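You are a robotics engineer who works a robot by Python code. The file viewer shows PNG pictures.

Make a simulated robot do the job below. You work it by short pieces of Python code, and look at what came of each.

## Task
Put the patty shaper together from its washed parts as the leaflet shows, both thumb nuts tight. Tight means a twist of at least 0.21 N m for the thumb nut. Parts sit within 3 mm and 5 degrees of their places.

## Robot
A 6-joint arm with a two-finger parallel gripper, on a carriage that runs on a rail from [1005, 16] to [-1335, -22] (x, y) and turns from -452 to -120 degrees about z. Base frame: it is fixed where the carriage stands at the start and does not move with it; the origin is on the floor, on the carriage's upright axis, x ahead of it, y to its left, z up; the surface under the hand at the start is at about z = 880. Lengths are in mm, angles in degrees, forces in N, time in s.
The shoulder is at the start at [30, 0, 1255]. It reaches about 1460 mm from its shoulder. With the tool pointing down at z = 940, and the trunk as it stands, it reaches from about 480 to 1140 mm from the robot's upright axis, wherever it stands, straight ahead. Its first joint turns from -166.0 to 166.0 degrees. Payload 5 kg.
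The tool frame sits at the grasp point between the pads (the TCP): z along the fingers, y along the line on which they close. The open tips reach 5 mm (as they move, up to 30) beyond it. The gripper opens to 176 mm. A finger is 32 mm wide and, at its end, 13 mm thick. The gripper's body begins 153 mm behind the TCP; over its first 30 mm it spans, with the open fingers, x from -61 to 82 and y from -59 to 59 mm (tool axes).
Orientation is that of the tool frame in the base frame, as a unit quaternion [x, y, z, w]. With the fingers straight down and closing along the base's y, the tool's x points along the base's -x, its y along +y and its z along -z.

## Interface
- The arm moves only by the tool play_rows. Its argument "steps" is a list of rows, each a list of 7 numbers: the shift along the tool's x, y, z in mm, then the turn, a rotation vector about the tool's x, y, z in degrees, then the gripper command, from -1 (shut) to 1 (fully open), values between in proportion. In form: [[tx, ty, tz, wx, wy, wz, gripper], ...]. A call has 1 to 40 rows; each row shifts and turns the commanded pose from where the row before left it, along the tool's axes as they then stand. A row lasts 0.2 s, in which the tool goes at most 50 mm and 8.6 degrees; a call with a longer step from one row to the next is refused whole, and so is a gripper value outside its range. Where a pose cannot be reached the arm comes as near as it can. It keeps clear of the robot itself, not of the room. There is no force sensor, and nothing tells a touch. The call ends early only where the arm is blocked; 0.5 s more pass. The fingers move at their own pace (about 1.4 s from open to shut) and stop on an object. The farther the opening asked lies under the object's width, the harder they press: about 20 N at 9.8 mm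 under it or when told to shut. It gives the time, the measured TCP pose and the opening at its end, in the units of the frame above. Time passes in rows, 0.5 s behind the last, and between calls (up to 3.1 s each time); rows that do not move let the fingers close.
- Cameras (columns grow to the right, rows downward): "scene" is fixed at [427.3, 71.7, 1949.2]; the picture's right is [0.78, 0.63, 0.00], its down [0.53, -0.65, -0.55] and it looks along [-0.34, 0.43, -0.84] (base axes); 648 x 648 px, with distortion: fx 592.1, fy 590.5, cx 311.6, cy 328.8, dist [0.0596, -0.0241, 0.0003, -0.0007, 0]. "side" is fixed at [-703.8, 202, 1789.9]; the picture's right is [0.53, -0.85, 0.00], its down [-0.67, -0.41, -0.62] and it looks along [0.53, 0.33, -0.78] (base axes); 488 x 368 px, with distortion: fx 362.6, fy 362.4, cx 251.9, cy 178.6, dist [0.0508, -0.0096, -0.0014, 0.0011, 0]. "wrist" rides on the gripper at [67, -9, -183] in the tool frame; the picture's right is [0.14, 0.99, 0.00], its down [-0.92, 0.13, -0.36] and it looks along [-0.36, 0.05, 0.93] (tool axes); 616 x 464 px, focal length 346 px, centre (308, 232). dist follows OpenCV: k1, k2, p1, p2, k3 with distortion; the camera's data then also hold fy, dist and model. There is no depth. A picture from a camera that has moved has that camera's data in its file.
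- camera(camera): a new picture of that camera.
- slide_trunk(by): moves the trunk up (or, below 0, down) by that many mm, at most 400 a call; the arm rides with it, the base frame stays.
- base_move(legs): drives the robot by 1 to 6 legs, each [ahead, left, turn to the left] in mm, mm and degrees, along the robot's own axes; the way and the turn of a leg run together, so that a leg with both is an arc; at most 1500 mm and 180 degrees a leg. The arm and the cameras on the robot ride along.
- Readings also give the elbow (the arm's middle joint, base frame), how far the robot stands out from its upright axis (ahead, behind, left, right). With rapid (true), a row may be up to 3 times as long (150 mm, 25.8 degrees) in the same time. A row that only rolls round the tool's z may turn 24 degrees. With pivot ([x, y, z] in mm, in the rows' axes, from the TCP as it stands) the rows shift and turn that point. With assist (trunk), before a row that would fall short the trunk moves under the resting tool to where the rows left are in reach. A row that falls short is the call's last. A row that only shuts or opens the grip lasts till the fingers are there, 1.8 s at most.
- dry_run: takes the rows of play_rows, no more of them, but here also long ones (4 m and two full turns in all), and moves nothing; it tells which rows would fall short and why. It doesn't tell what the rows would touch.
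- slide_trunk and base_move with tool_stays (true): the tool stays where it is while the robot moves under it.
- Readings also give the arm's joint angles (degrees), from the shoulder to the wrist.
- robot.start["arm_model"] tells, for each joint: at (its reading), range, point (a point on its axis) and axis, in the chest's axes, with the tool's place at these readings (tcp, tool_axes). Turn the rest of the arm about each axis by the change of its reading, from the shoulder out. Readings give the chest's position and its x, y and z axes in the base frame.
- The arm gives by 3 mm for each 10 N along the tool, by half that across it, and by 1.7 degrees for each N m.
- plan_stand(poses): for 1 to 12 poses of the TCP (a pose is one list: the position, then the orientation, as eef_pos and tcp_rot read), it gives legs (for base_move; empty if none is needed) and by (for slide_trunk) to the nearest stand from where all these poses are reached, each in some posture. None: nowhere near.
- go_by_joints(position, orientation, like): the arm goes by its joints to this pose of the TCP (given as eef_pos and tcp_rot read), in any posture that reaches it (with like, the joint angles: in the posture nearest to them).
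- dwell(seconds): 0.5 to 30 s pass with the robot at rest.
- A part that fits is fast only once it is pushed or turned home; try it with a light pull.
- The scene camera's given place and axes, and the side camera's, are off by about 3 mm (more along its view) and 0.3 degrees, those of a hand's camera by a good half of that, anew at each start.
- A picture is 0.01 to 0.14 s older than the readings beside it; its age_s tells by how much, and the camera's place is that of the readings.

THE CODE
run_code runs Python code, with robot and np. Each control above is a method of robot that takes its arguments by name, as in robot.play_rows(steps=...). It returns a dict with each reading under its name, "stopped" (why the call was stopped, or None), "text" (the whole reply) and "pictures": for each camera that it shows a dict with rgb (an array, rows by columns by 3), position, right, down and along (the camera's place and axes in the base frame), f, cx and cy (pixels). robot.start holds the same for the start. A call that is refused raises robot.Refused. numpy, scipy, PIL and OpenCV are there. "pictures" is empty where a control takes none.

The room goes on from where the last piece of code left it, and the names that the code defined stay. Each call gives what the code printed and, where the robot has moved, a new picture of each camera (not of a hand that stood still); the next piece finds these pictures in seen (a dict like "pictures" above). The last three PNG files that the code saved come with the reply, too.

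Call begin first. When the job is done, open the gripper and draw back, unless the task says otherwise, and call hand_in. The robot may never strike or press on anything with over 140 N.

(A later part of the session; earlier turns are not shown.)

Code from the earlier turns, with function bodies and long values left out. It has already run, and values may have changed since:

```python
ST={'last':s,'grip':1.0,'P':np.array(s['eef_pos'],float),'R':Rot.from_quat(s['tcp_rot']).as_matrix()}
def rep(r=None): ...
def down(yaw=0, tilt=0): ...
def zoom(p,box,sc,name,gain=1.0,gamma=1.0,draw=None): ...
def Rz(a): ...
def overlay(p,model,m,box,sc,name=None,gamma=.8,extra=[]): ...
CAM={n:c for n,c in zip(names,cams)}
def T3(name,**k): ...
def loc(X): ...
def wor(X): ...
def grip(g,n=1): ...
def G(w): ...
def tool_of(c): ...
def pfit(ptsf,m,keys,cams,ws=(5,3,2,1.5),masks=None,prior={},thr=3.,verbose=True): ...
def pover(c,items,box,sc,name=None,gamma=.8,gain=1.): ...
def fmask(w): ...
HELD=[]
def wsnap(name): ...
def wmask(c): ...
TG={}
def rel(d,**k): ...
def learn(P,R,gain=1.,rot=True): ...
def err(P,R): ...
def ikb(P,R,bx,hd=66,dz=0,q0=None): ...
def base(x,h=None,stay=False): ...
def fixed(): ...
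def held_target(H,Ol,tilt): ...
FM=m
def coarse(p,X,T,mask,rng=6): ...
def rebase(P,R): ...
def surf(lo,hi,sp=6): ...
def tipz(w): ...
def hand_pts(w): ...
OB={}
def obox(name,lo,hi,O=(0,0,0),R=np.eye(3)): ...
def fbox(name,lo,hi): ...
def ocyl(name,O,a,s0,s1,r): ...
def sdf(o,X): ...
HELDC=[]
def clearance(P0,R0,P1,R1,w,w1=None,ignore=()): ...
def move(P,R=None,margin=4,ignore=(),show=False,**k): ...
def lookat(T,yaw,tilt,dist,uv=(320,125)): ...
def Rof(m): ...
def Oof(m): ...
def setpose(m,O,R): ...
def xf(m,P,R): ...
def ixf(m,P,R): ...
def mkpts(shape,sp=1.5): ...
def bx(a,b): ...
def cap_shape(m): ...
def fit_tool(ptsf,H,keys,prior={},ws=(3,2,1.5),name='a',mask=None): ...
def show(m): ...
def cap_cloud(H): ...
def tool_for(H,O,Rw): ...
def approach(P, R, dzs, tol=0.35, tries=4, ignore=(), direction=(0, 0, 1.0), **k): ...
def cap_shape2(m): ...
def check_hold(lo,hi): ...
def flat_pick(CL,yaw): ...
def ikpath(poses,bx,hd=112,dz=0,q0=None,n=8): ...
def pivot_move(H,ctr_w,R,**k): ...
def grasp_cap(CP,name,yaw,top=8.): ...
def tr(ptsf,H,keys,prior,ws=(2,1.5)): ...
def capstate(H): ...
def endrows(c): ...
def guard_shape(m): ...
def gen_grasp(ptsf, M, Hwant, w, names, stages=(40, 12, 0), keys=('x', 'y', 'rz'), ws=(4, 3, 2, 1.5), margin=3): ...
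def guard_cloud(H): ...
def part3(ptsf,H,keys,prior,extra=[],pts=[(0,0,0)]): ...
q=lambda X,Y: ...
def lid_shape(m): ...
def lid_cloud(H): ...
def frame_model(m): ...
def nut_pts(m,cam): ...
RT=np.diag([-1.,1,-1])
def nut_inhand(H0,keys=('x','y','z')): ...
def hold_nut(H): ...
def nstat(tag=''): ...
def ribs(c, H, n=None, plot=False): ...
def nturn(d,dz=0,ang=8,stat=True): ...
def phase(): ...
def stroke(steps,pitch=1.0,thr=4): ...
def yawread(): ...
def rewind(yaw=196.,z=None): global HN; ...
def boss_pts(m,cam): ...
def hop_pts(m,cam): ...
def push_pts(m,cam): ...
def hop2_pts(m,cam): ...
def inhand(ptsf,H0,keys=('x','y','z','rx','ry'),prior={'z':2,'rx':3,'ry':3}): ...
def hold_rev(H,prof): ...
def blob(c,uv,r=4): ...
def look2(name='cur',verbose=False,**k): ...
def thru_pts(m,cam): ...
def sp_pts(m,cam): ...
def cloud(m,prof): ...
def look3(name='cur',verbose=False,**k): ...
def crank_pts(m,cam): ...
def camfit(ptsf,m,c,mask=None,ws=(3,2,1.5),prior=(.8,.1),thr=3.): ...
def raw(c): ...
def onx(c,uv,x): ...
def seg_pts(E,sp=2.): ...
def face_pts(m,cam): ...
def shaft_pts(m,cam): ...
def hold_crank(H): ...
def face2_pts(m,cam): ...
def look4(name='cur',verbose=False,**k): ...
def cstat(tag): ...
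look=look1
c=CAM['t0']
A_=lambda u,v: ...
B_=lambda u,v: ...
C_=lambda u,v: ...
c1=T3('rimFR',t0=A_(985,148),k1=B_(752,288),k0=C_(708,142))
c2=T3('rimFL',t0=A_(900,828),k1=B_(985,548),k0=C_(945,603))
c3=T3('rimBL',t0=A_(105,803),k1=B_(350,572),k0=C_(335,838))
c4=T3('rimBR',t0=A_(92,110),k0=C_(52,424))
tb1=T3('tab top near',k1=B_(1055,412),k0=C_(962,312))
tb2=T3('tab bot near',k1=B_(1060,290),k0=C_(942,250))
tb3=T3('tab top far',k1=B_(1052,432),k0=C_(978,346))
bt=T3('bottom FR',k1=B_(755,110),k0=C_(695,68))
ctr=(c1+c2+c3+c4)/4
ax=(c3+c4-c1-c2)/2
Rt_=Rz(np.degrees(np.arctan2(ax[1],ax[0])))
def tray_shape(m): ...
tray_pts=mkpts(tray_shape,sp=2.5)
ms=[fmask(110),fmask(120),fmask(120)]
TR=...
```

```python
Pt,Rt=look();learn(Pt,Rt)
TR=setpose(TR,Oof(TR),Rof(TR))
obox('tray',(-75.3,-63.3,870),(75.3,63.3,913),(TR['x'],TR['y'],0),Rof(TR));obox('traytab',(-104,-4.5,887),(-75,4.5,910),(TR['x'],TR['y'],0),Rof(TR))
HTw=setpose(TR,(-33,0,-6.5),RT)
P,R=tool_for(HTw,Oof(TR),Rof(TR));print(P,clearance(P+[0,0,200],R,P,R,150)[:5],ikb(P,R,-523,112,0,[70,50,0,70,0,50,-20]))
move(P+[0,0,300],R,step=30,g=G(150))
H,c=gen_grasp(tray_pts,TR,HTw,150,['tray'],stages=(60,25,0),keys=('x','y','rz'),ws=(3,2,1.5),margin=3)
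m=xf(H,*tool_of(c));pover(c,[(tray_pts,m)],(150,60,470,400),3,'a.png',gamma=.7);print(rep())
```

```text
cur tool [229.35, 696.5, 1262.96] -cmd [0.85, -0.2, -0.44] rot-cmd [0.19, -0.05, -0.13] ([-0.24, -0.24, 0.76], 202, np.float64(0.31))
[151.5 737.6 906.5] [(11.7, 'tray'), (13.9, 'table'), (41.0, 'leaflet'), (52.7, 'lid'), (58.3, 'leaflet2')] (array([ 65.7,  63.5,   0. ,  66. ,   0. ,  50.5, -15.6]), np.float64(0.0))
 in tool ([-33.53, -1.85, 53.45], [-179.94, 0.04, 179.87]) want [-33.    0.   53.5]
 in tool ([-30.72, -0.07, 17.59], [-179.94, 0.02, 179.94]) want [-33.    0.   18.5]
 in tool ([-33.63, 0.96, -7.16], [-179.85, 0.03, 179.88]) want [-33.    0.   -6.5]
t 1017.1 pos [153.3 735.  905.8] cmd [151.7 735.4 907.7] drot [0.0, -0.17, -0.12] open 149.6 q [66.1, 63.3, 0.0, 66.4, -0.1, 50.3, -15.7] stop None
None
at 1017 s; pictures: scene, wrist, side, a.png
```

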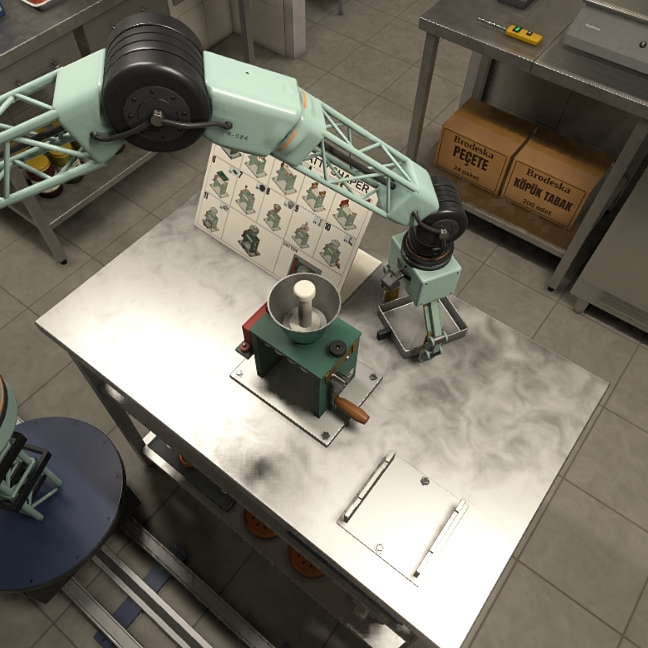

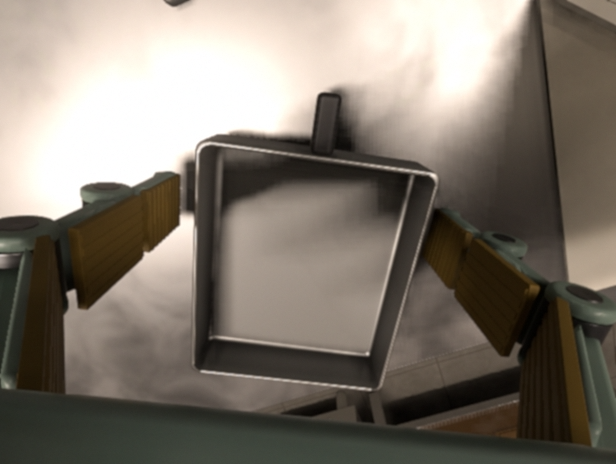

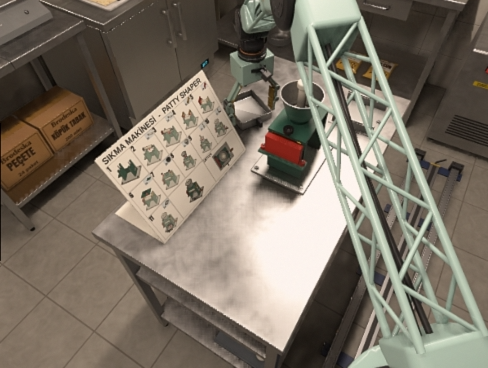

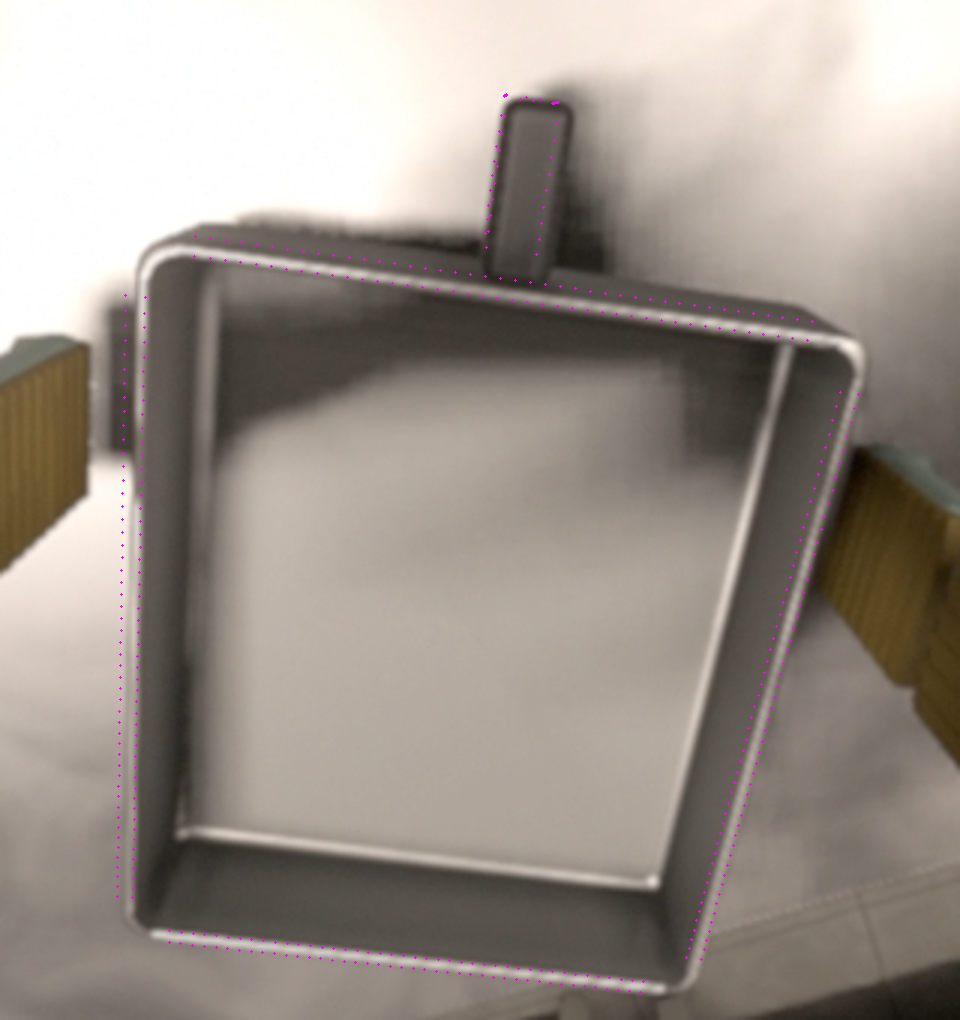

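```python
import inspect
rep()
c=wsnap('t0')
sc_,sd_=fixed()
from PIL import Image
Image.fromarray(c['rgb'] if isinstance(c,dict) else c.rgb).save('w.png')
print(H, TR, list(OB.keys()))
```

```text
t 1017.1 pos [153.3 735.  905.8] cmd [151.7 735.4 907.7] drot [0.0, -0.17, -0.12] open 149.6 q [66.1, 63.3, 0.0, 66.4, -0.1, 50.3, -15.7] stop None
{'a': 75.30611166746945, 'b': 63.49710380293619, 't': 3.2785508812745316, 'hf': 28, 'tl': 28.435639027488172, 'tw': 4.309536546658844, 'tz0': -25.172500324510434, 'tz1': -3.382720843519564, 'x': -33.626561045240464, 'y': 0.9610041042767534, 'z': -7.163293499336419, 'R0': array([[-1.,  0.,  0.],
       [ 0.,  1., -0.],
       [-0., -0., -1.]]), 'rx': 0.0, 'ry': 0.0, 'rz': 0.0} {'a': 75.30611166746945, 'b': 63.49710380293619, 't': 3.2785508812745316, 'hf': 28, 'tl': 28.435639027488172, 'tw': 4.309536546658844, 'tz0': -25.172500324510434, 'tz1': -3.382720843519564, 'x': 167.07148696536922, 'y': 766.7043859380675, 'z': 913.0464688639944, 'R0': array([[ 0.5, -0.9,  0. ],
       [ 0.9,  0.5,  0. ],
       [ 0. ,  0. ,  1. ]]), 'rx': 0.0, 'ry': 0.0, 'rz': 0.0} ['table', 'base', 'wallL', 'postFL', 'postBL', 'studL', 'boltL-1', 'boltL1', 'wallR', 'postFR', 'postBR', 'studR', 'boltR-1', 'boltR1', 'ledge', 'back', 'pinF', 'rollerF', 'gearF', 'shaftF', 'pinB', 'rollerB', 'gearB', 'shaftB', 'rack', 'tray', 'leaflet', 'leaflet2', 'capR', 'capL', 'guard', 'guard2', 'lid', 'collar', 'nutR', 'nutL', 'hopper', 'hopper2', 'pusher', 'crankhub', 'crank', 'crankh', 'traytab']
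at 1017 s; pictures: w.png
```

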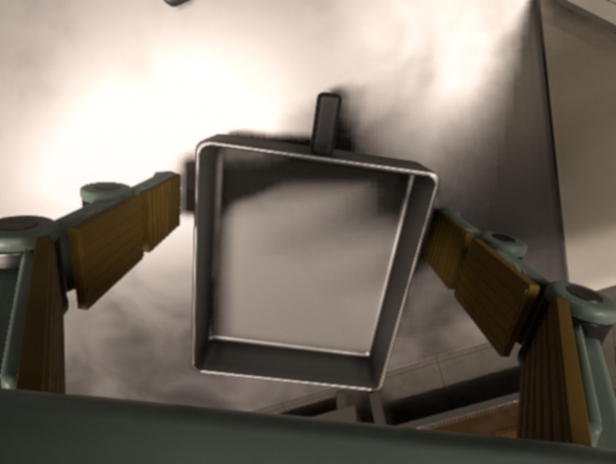

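```python
c=wsnap('a');Pt,Rt=tool_of(c)
m=xf(H,Pt,Rt)
pover(c,[(tray_pts,m)],np.array([130,70,500,420]),3,'o.png')
Image.fromarray(sc_['rgb']).resize((1296,1296),Image.BICUBIC).save('s.png')
```

```text
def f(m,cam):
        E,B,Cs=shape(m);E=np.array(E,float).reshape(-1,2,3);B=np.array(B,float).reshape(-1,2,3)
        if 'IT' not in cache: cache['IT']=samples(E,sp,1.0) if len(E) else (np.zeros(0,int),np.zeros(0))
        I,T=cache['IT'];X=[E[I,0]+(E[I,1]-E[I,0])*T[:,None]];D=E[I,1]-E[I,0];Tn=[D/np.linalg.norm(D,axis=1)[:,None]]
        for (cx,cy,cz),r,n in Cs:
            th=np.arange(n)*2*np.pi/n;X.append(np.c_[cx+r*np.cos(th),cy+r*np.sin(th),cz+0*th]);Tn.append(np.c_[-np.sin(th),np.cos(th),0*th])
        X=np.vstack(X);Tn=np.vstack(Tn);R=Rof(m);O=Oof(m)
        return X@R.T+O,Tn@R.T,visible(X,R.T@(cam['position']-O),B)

at 1017 s; pictures: o.png, s.png
```

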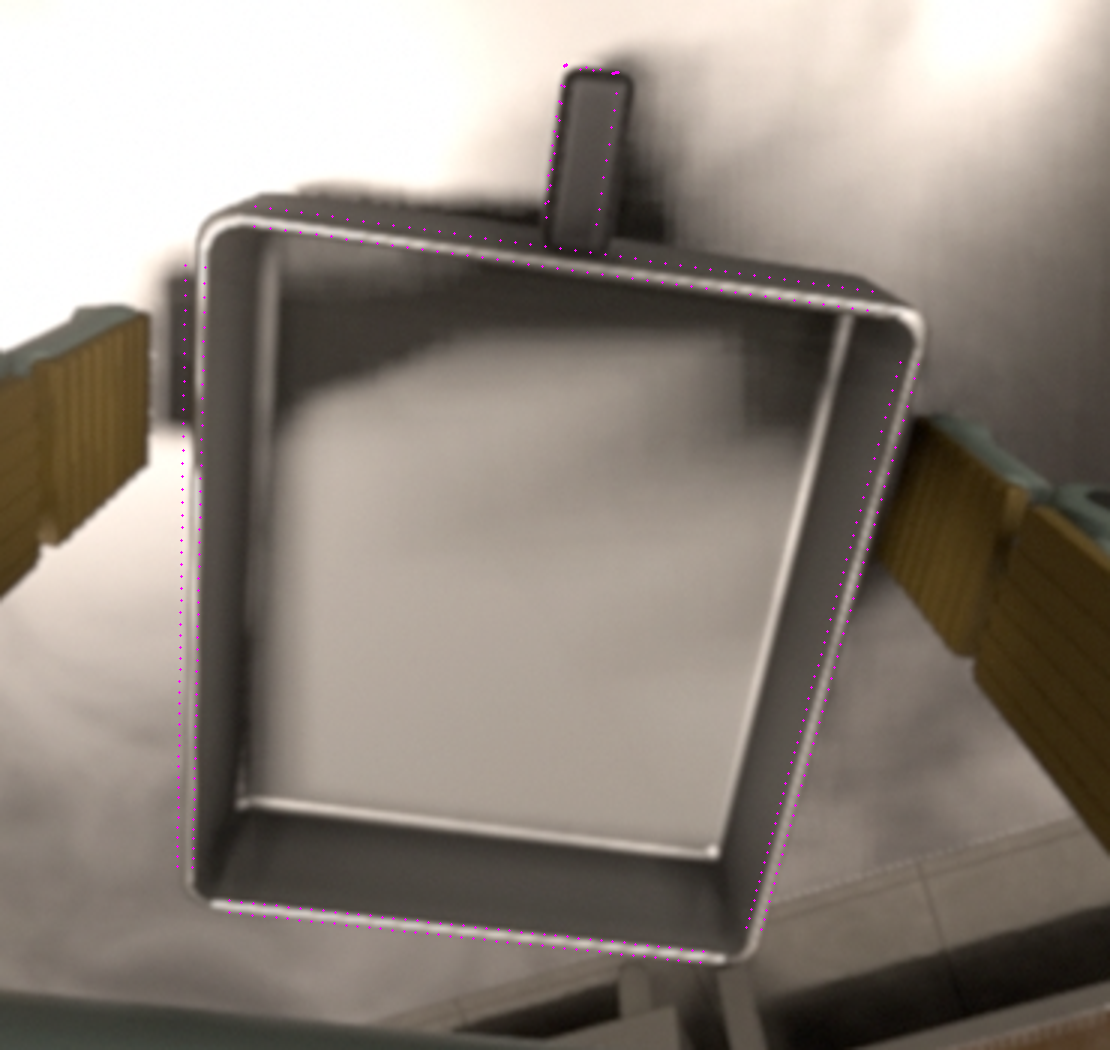

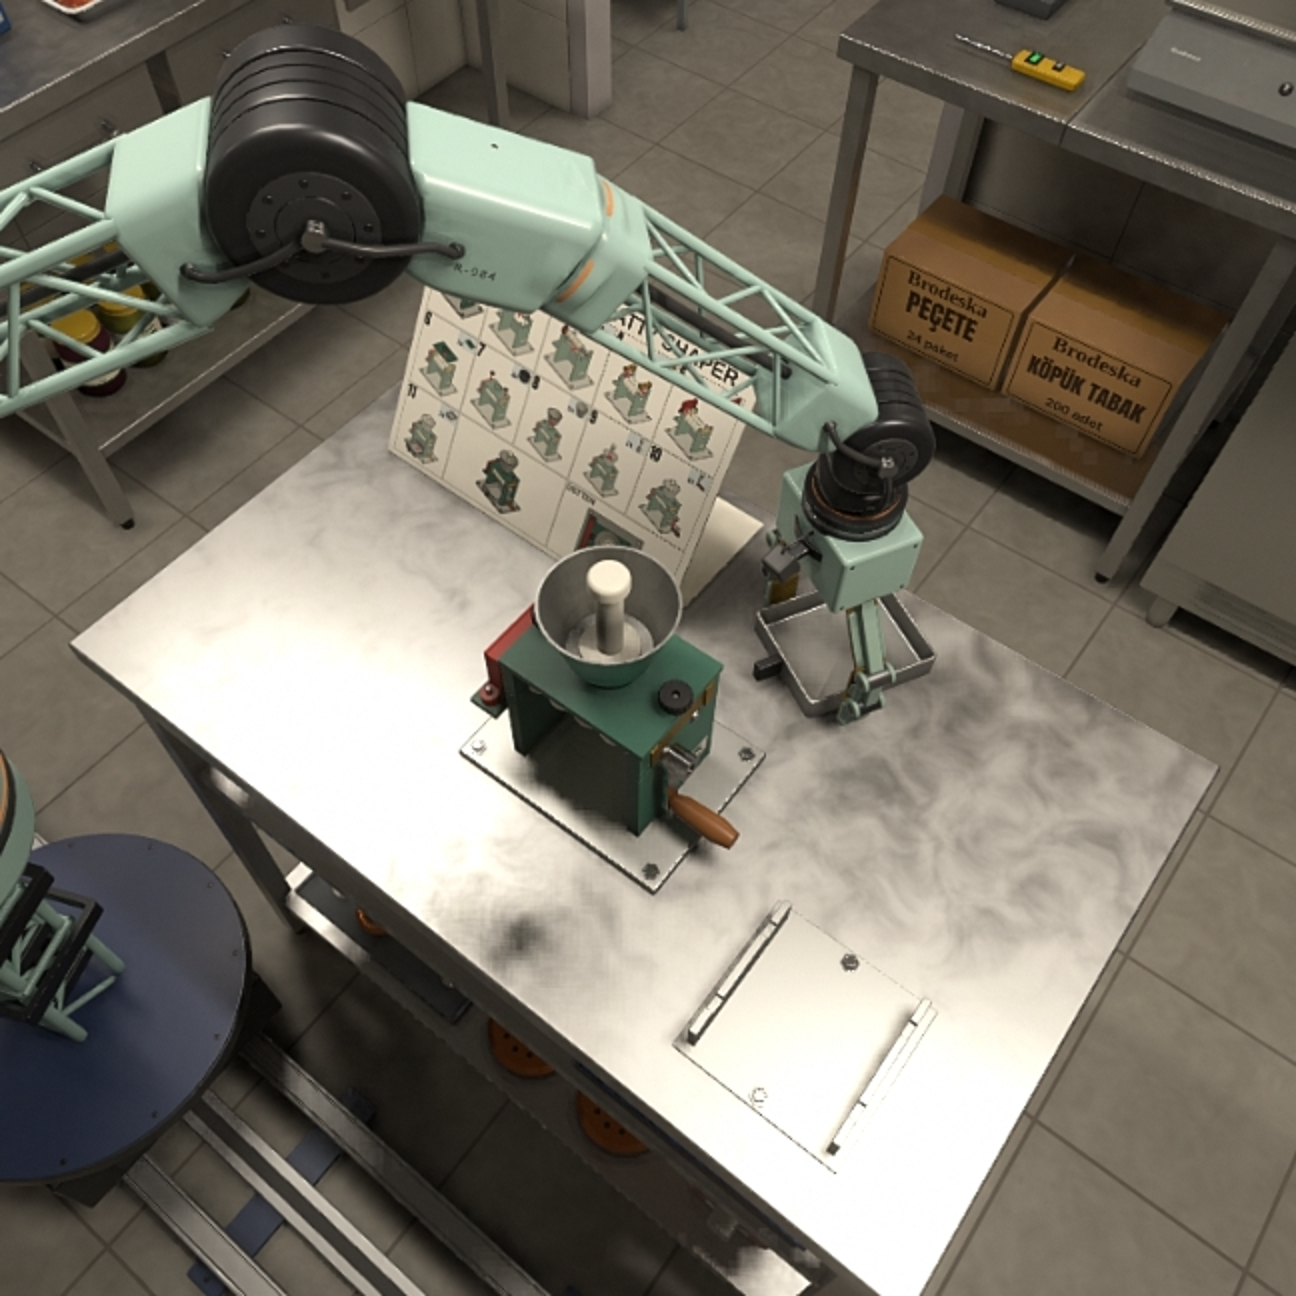

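```python
Rt=TG['R']
move(TG['P']+Rt[:,1]*2.5,ignore=['tray'],margin=1.5,hold=1)
rep()
print(grip(G(134),2));print(grip(G(124),3));print(grip(-1,3))
rep()
c=wsnap('a');Pt,Rt=tool_of(c)
H2=dict(H);H2['y']=0
m=xf(H2,Pt,Rt)
pover(c,[(tray_pts,m)],np.array([130,70,500,420]),3,'o.png')
```

```text
t 1017.6 pos [149.2 735.7 907.9] cmd [149.5 736.5 907.7] drot [0.0, -0.17, -0.12] open 149.6 q [66.0, 63.3, 0.0, 66.5, -0.1, 50.2, -15.5] stop None
133.5
127.3
127.0
t 1020.4 pos [149.3 735.4 908.1] cmd [149.5 736.5 907.7] drot [0.0, -0.17, -0.21] open 127.0 q [66.0, 63.2, 0.0, 66.5, -0.2, 50.2, -15.4] stop None
at 1020 s; pictures: scene, wrist, side, o.png
```

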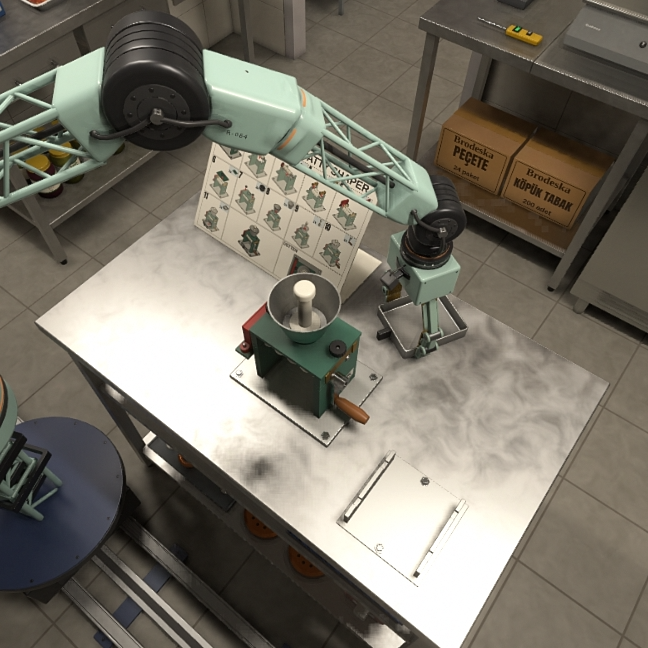

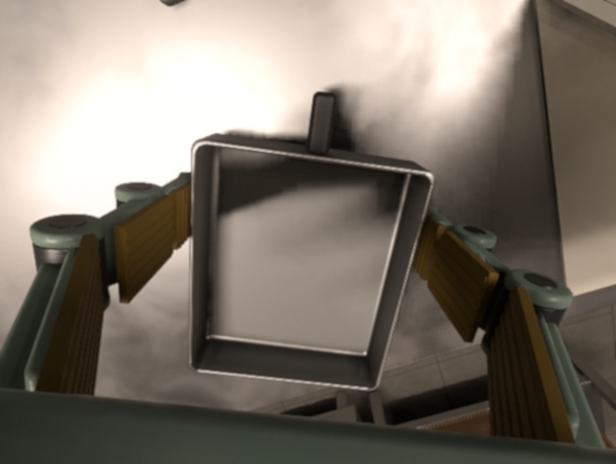

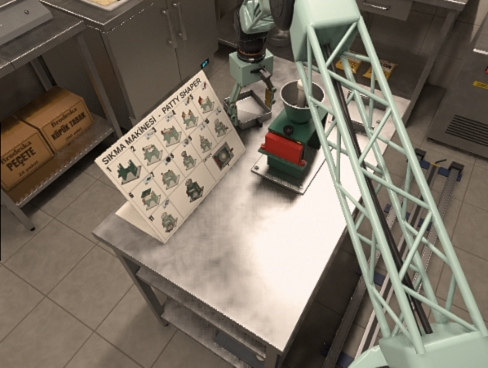

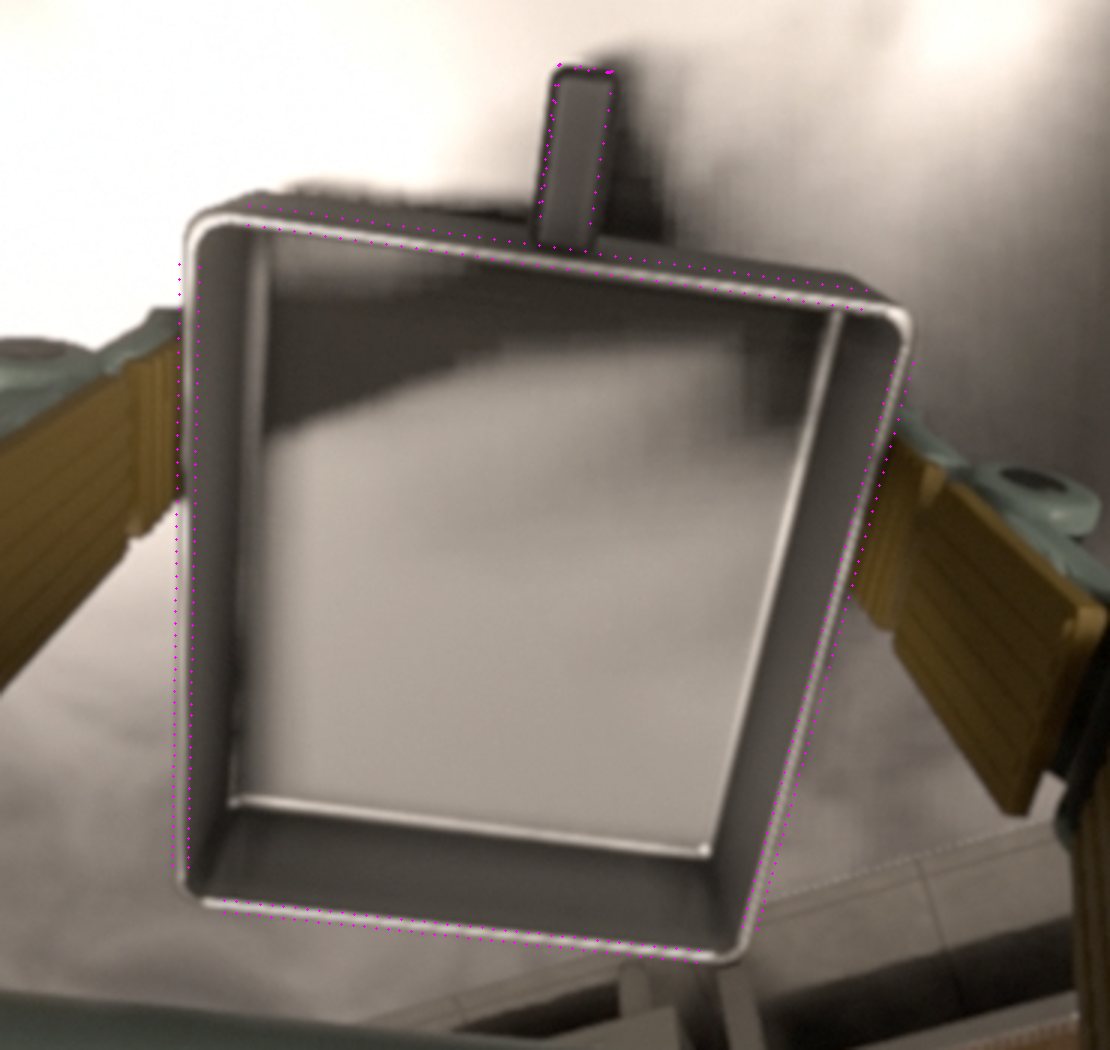

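```python
for k in ['tray','traytab']: OBsave=OB.pop(k,None)
H=dict(H2)
print(type(HELD),len(HELD),type(HELDC),len(HELDC))
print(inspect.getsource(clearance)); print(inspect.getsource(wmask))
def traycloud(H):
    pts=[]
    for x in np.linspace(-75.5,75.5,16):
        for y in np.linspace(-64,64,14):
            pts.append([x,y,-32]);
            if abs(x)>75 or abs(y)>63: pts+= [[x,y,0],[x,y,-16]]
    for x in np.linspace(-105,-76,5):
        for y in (-5,5):
            for z in (-25,-3): pts.append([x,y,z])
    return np.array(pts)@Rof(H).T+Oof(H)
rel([0,0,15],step=6,hold=1,ignore=['table'])
rep();check_hold(122,130)
c=wsnap('a');Pt,Rt=tool_of(c)
pover(c,[(tray_pts,xf(H,Pt,Rt))],np.array([130,70,500,420]),3,'o.png')
```

```text
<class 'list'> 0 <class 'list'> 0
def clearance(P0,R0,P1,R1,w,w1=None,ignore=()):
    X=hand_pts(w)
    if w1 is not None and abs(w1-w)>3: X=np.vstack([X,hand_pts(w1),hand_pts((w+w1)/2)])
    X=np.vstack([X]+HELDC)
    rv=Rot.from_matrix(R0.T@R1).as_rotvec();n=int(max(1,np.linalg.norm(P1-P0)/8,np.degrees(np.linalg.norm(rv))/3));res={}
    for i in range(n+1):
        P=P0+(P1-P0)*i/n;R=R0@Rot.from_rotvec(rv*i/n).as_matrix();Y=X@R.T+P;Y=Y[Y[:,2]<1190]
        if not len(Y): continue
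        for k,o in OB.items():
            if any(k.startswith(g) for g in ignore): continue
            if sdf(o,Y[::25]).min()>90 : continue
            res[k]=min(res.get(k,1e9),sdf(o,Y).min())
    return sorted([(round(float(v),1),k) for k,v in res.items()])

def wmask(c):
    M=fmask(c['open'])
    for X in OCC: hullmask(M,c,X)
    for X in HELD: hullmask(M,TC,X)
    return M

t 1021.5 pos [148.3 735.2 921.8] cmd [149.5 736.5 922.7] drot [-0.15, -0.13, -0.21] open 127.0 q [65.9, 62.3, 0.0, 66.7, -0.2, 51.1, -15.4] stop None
at 1022 s; pictures: scene, wrist, side, o.png
```

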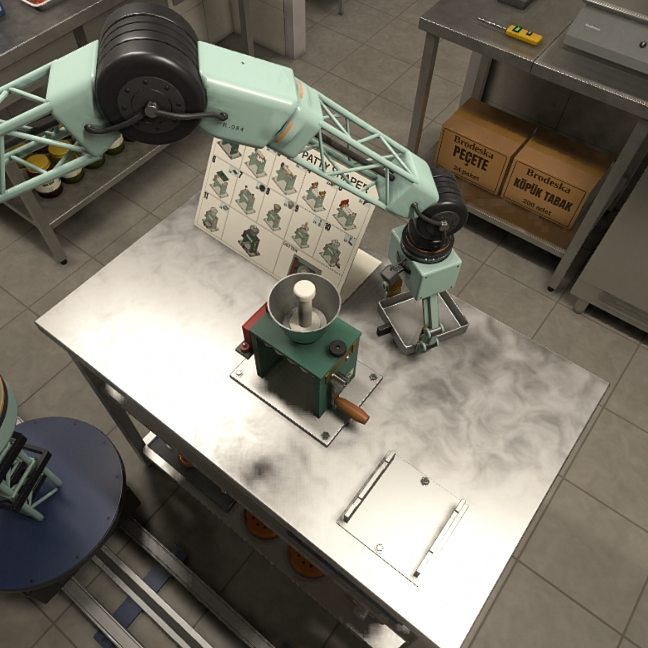

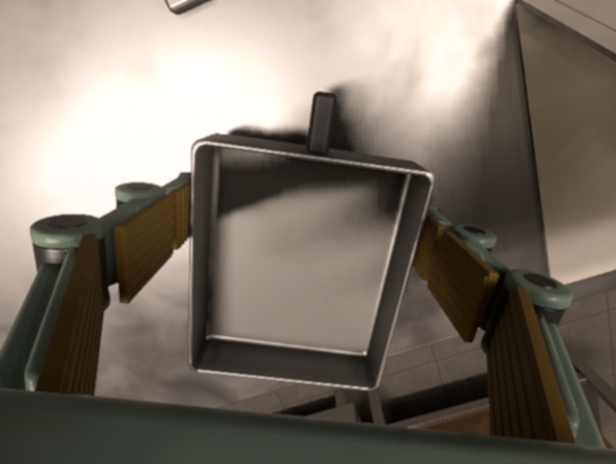

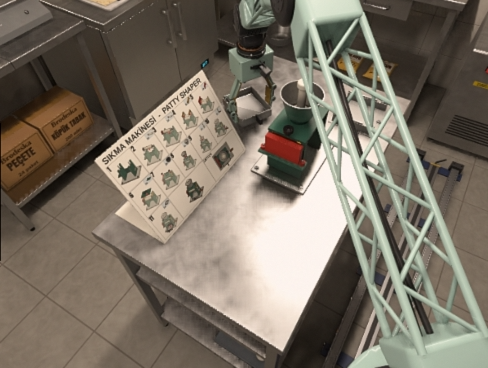

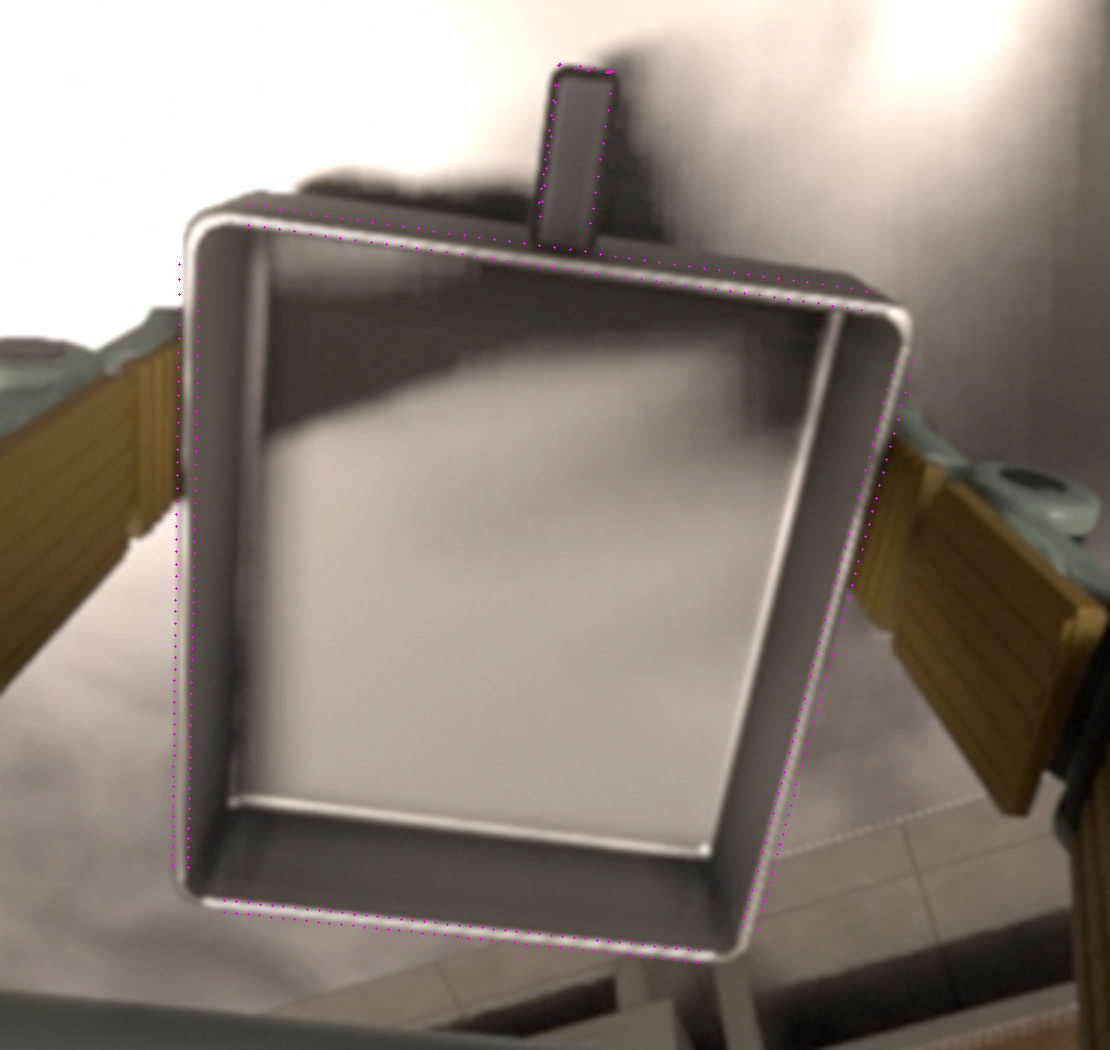

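```python
HELDC.append(traycloud(H))
X=traycloud(H);HELD.append(X[:-20]);HELD.append(X[-20:])
R62=TG['R'].copy()
wp=[([160,738,1010],R62),([275,700,1010],down(70,0)),([325,560,1010],down(91,0)),([325,330,1010],down(91,0)),(wor([0,-185,1010]),down(91,0))]
P0,R0=TG['P'],TG['R']
for P,R in wp:
    print(np.round(P),clearance(P0,R0,np.array(P,float),R,127.)[:3]);P0,R0=np.array(P,float),R
```

```text
[ 160  738 1010] [(16.5, 'table'), (50.2, 'leaflet'), (62.4, 'base')]
[ 275  700 1010] [(60.4, 'leaflet')]
[ 325  560 1010] [(61.6, 'crankh'), (66.1, 'rack'), (76.4, 'crankhub')]
[ 325  330 1010] [(52.4, 'crankh'), (59.9, 'rack'), (66.6, 'crankhub')]
[  60.  326. 1010.] [(15.5, 'ledge'), (15.7, 'wallR'), (15.8, 'postFR')]
at 1022 s; pictures: none, as the robot has not moved
```

```python
wp=[([160,738,1000],R62),([275,700,1000],down(70,0)),([325,560,1000],down(91,0)),([325,310,1000],down(91,0))]
for P,R in wp:
    move(P,R,step=14,ang=3,hold=1);check_hold(122,130);rep()
c=wsnap('a');Pt,Rt=tool_of(c)
pover(c,[(tray_pts,xf(H,Pt,Rt))],np.array([130,70,500,420]),2,'o.png')
```

```text
t 1023.3 pos [ 159.7  735.4 1001.6] cmd [ 159.   737.6 1001.2] drot [-0.1, -0.23, -0.21] open 127.0 q [66.3, 58.9, 0.0, 64.1, -0.2, 57.2, -15.8] stop None
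t 1025.7 pos [272.8 698.3 998.5] cmd [ 274.   699.6 1001.2] drot [0.3, -0.39, -0.08] open 127.0 q [72.3, 65.0, 0.0, 49.7, 0.0, 65.0, -30.1] stop None
t 1028.5 pos [ 323.5  560.1 1000.7] cmd [ 324.   559.6 1001.2] drot [-0.22, -0.11, -0.32] open 127.0 q [80.0, 60.5, 0.0, 60.4, -0.3, 59.3, -58.6] stop None
t 1032.7 pos [ 324.1  308.8 1000.3] cmd [ 324.   309.6 1001.2] drot [-0.07, 0.22, -0.32] open 127.0 q [93.7, 51.3, 0.0, 82.2, -0.2, 46.7, -72.3] stop None
at 1033 s; pictures: scene, wrist, side, o.png
```

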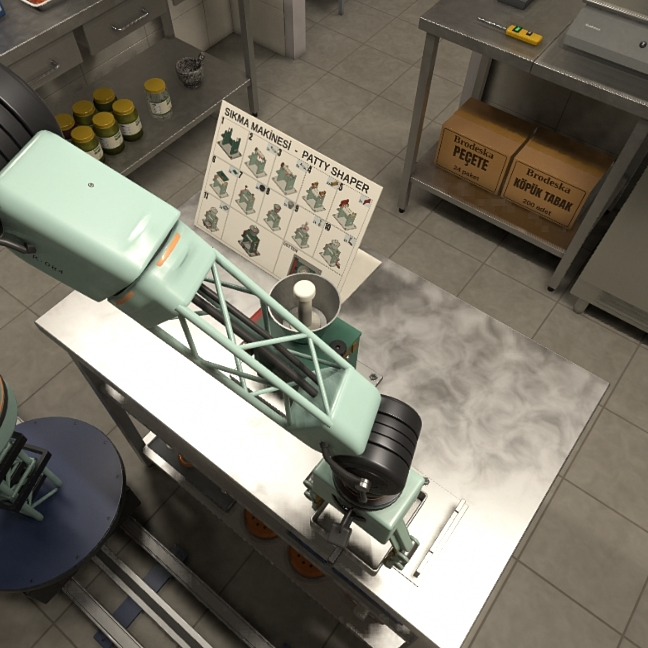

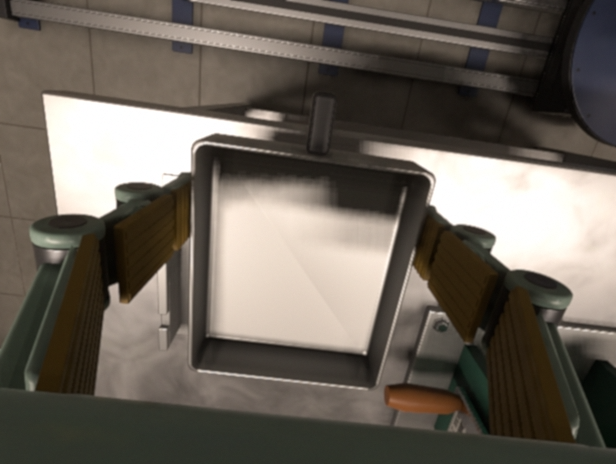

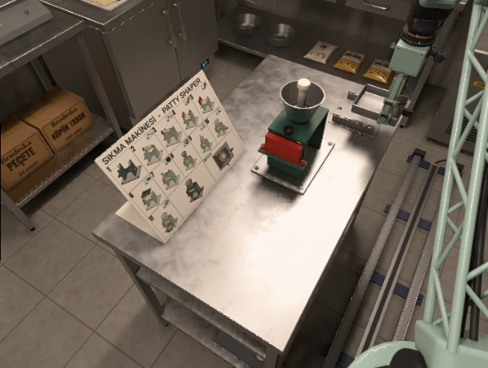

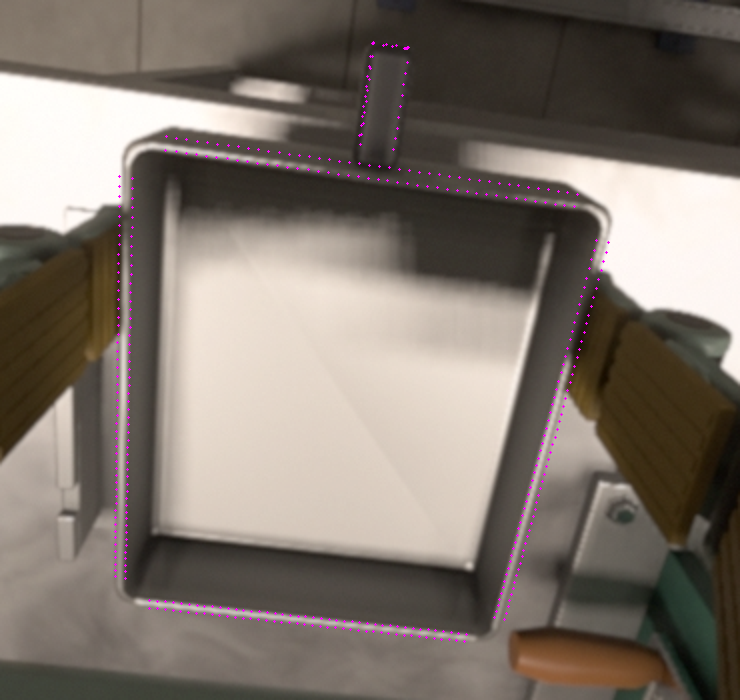

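```python
move(wor([0,-205,1000]),down(91,0),step=14,hold=1,show=True);check_hold(122,130)
move(wor([0,-200,945]),down(91,3),step=10,hold=1,show=True);check_hold(122,130);rep()
P,R=look()
c=CAM['cur']
overlay(c,frame_model,FM,np.array([0,0,616,464]),2,'o.png')
print(loc(P))
```

```text
clear [(24.8, 'ledge'), (31.0, 'guard'), (35.7, 'wallR'), (35.8, 'postFR')]
clear [(22.6, 'ledge'), (29.4, 'guard'), (29.6, 'wallR'), (29.9, 'wallL')]
t 1038.6 pos [ 59.9 310.4 944.9] cmd [ 59.6 310.8 946.2] drot [-0.23, -0.07, 0.17] open 127.0 q [87.5, 41.6, 0.0, 120.2, 8.5, 17.3, -74.7] stop None
cur tool [59.56, 310.33, 944.9] -cmd [-0.06, -0.46, -1.28] rot-cmd [-0.21, -0.22, 0.0] ([0.89, -0.86, -0.06], 17, np.float64(0.16))
[  -1.1 -200.8  944.9]
at 1039 s; pictures: scene, wrist, side, o.png
```

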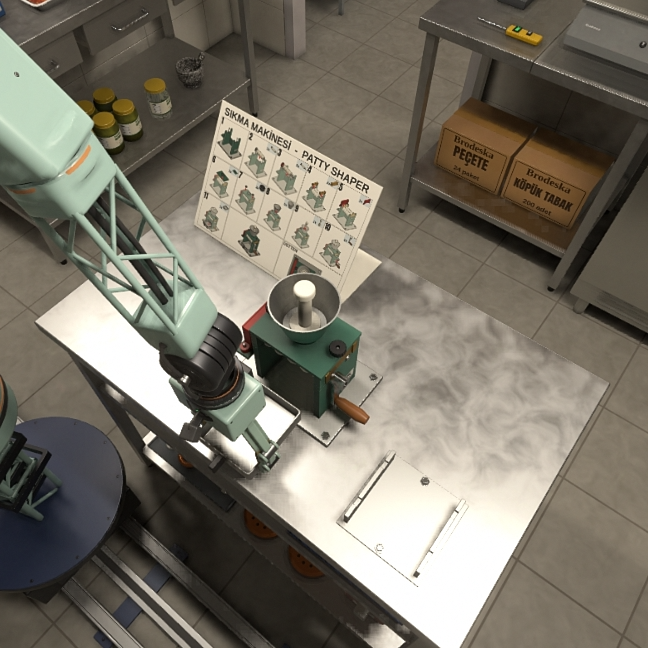

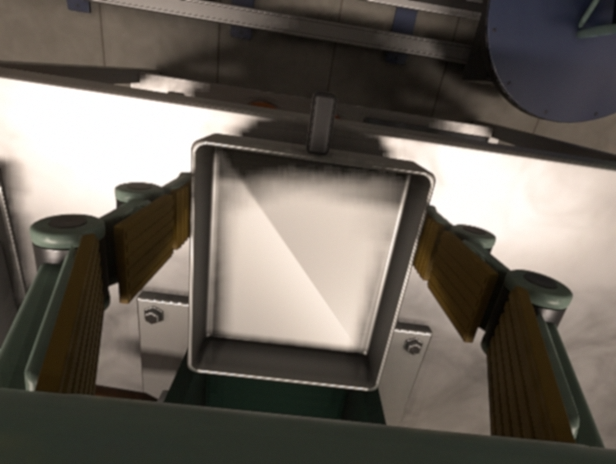

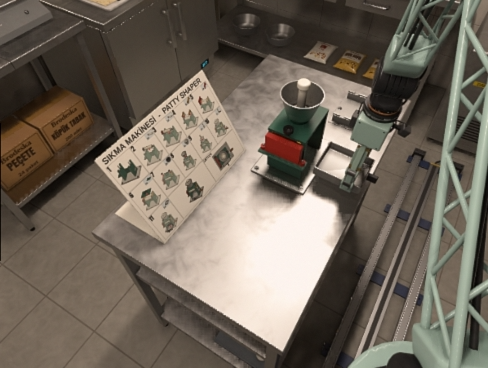

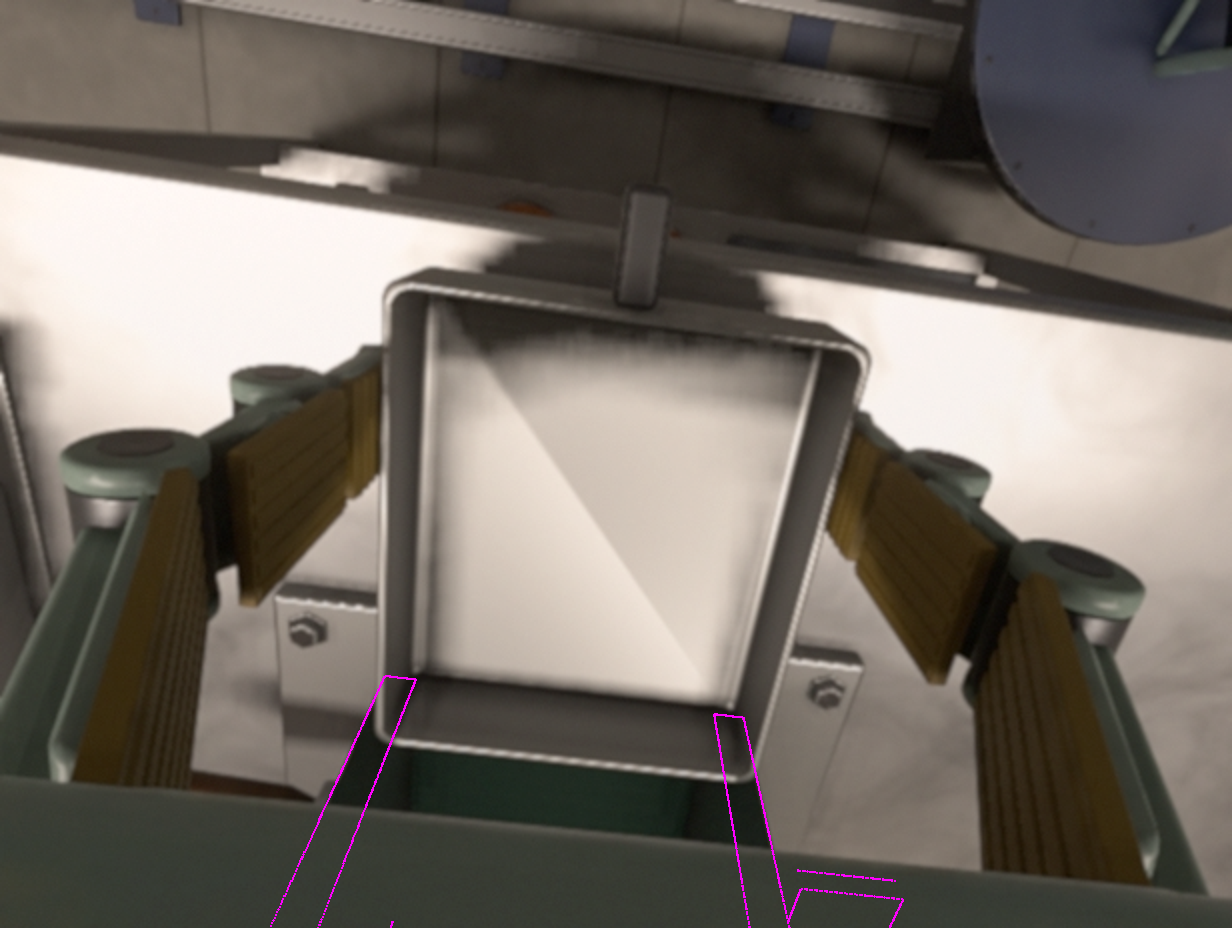

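```python
def traypose(yb,th,z_gap=0.,x=0.):
    # tray with back-bottom edge at local y=yb, slope th (back up), bottom plane z_gap above the plate's front edge
    R=down(91,th);Rw=R@Rof(H);ex=Rw[:,0];ez=Rw[:,2]
    E=wor([x,-93,890.9+z_gap]);s=(yb+93)/np.cos(np.radians(th))
    O=E+ex*(s-75.3)+ez*32
    return O-R@Oof(H),R
for yb,th in [(-66,5),(-50,6),(-40,6.5),(-35,7),(-30,7.4)]:
    P,R=traypose(yb,th);X=HELDC[0]@R.T+P
    print(yb,th,np.round(loc(P),1),'min z',X[:,2].min().round(1),clearance(P,R,P,R,127.,150.)[:7])
zoom(CAM['cur'],np.array([130,280,450,430]),4,'o.png',gamma=.45);
```

```text
-66 5 [   0.2 -176.7  908.5] min z 879.9 [(-0.1, 'table'), (0.9, 'base'), (5.8, 'wallR'), (6.1, 'wallL'), (32.6, 'hopper'), (37.1, 'boltL-1'), (37.2, 'boltR-1')]
-50 6 [   0.2 -160.9  908.7] min z 879.4 [(-0.6, 'table'), (1.1, 'base'), (1.1, 'wallL'), (1.2, 'wallR'), (20.4, 'hopper'), (27.7, 'crank'), (29.2, 'hopper2')]
-40 6.5 [   0.1 -151.1  909.3] min z 879.7 [(-0.3, 'table'), (1.1, 'base'), (1.1, 'wallL'), (1.2, 'wallR'), (12.3, 'hopper'), (21.0, 'hopper2'), (21.3, 'crank')]
-35 7 [   0.1 -146.2  909.4] min z 879.4 [(-0.6, 'table'), (0.5, 'base'), (1.1, 'wallL'), (1.2, 'wallR'), (9.1, 'hopper'), (17.8, 'hopper2'), (19.2, 'crank')]
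-30 7.4 [   0.1 -141.2  909.7] min z 879.5 [(-0.5, 'table'), (1.1, 'wallL'), (1.2, 'base'), (1.2, 'wallR'), (5.6, 'hopper'), (14.2, 'hopper2'), (18.1, 'crank')]
at 1039 s; pictures: o.png
```

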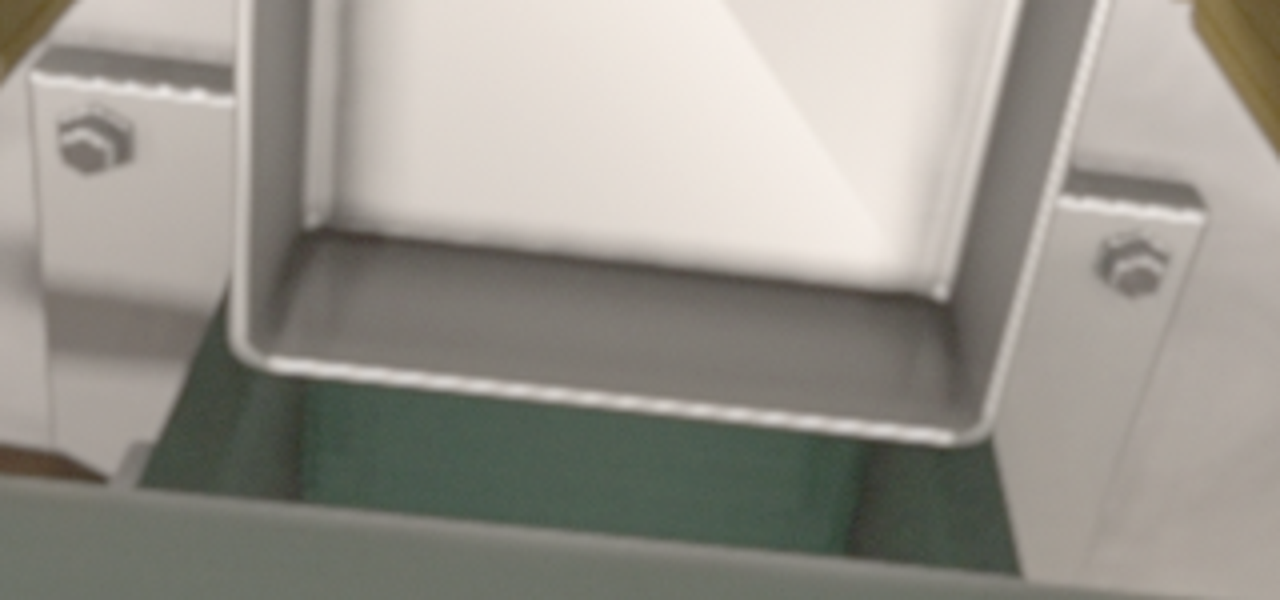

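```python
print(ST['last'].keys())
for bxx in (-523,-623,-720):
    poses=[(TG['P'],TG['R']),traypose(-66,5,5),traypose(-40,6.5),(wor([0,-160,1000]),down(91,6.5)),(wor([0,-230,980]),down(91,20)),(wor([0,-210,915]),down(91,26)),(wor([0,-125,920]),down(91,20))]
    out,mx=ikpath(poses,bxx,q0=[87.5,41.6,0,120,8.5,17,-75])
    print(bxx)
    for q in out: print('  ',np.round(q).tolist())
```

```text
dict_keys(['stopped', 'text', 'clock', 'eef_pos', 'tcp_rot', 'opening', 'joint angles', 'elbow', "joints allow a turn about the tool's z of", 'trunk travel left (down, up)', 'robot x, y, heading', 'stands out', 'chest position', 'chest axes', 'pictures'])
-523
   [87.0, 42.0, 0.0, 120.0, 9.0, 17.0, -75.0]
   [86.0, 45.0, 0.0, 119.0, 18.0, 14.0, -83.0]
   [85.0, 45.0, 0.0, 119.0, 24.0, 14.0, -87.0]
   [86.0, 38.0, 0.0, 119.0, 16.0, 22.0, -79.0]
   [98.0, 39.0, 0.0, 125.0, 61.0, 22.0, -135.0]
   [99.0, 46.0, 0.0, 125.0, 84.0, 26.0, -161.0]
   [89.0, 45.0, 0.0, 121.0, 73.0, 19.0, -139.0]
-623
   [90.0, 46.0, 0.0, 108.0, 6.0, 26.0, -75.0]
   [90.0, 48.0, 0.0, 107.0, 12.0, 23.0, -79.0]
   [88.0, 49.0, 0.0, 106.0, 15.0, 23.0, -81.0]
   [89.0, 42.0, 0.0, 106.0, 12.0, 30.0, -78.0]
   [100.0, 43.0, 0.0, 112.0, 45.0, 28.0, -120.0]
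   [101.0, 49.0, 0.0, 113.0, 64.0, 29.0, -140.0]
   [92.0, 49.0, 0.0, 109.0, 51.0, 24.0, -118.0]
-720
   [93.0, 50.0, 0.0, 94.0, 5.0, 35.0, -76.0]
   [92.0, 53.0, 0.0, 93.0, 9.0, 32.0, -78.0]
   [91.0, 54.0, 0.0, 93.0, 12.0, 32.0, -80.0]
   [91.0, 47.0, 0.0, 93.0, 10.0, 38.0, -78.0]
   [101.0, 48.0, 0.0, 99.0, 35.0, 35.0, -110.0]
   [102.0, 53.0, 0.0, 99.0, 50.0, 34.0, -125.0]
   [94.0, 53.0, 0.0, 95.0, 39.0, 32.0, -106.0]
at 1039 s; pictures: none, as the robot has not moved
```

```python
move(wor([0,-210,955]),down(91,3),step=10,hold=0)
base(-638,None,True);check_hold(122,130);rep();print(ST['last']['robot x, y, heading'])
P,R=traypose(-70,5,6)
move(P+np.array([0,0,10]),R,step=10,hold=1,show=True)
move(P,R,step=6,hold=1,show=True,margin=3);check_hold(122,130);rep()
Pt,Rt=look();print(loc(Pt),err(Pt,Rt))
c=CAM['cur']
overlay(c,frame_model,FM,np.array([100,250,500,440]),3,'o.png')
zoom(c,np.array([100,250,500,440]),3,'o2.png',gamma=.45);
```

```text
['robot x, y, heading: [-639.3, -14.1, 112.3]', 'chest position: [-638.9, -10.7, 1254.2]']
t 1042.3 pos [ 60.3 299.5 955.2] cmd [ 60.3 299.5 955.2] drot [0.0, 0.0, 0.0] open 127.0 q [91.7, 45.3, 0.0, 106.0, 5.9, 27.8, -76.0] stop None
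t 1042.3 pos [ 60.3 299.5 955.2] cmd [ 60.3 299.5 955.2] drot [0.0, 0.0, 0.0] open 127.0 q [91.7, 45.3, 0.0, 106.0, 5.9, 27.8, -76.0] stop None
[-639.3, -14.1, 112.3]
clear [(9.7, 'wallR'), (10.0, 'wallL'), (15.5, 'table'), (16.8, 'base')]
clear [(5.5, 'table'), (7.0, 'base'), (9.7, 'wallR'), (10.0, 'wallL')]
t 1044.6 pos [ 61.5 331.4 913.5] cmd [ 60.5 330.5 914.1] drot [0.02, 0.11, 0.22] open 127.0 q [90.5, 48.9, 0.0, 104.9, 11.4, 25.0, -79.8] stop None
cur tool [61.29, 331.18, 914.05] -cmd [0.83, 0.71, -0.08] rot-cmd [0.08, 0.06, 0.23] ([0.29, -1.13, -0.07], 27, np.float64(0.07))
[   1. -180.  914.] (array([ 0.8,  0.7, -0.1]), array([0.1, 0.1, 0.2]))
at 1045 s; pictures: scene, wrist, side, o.png, o2.png
```

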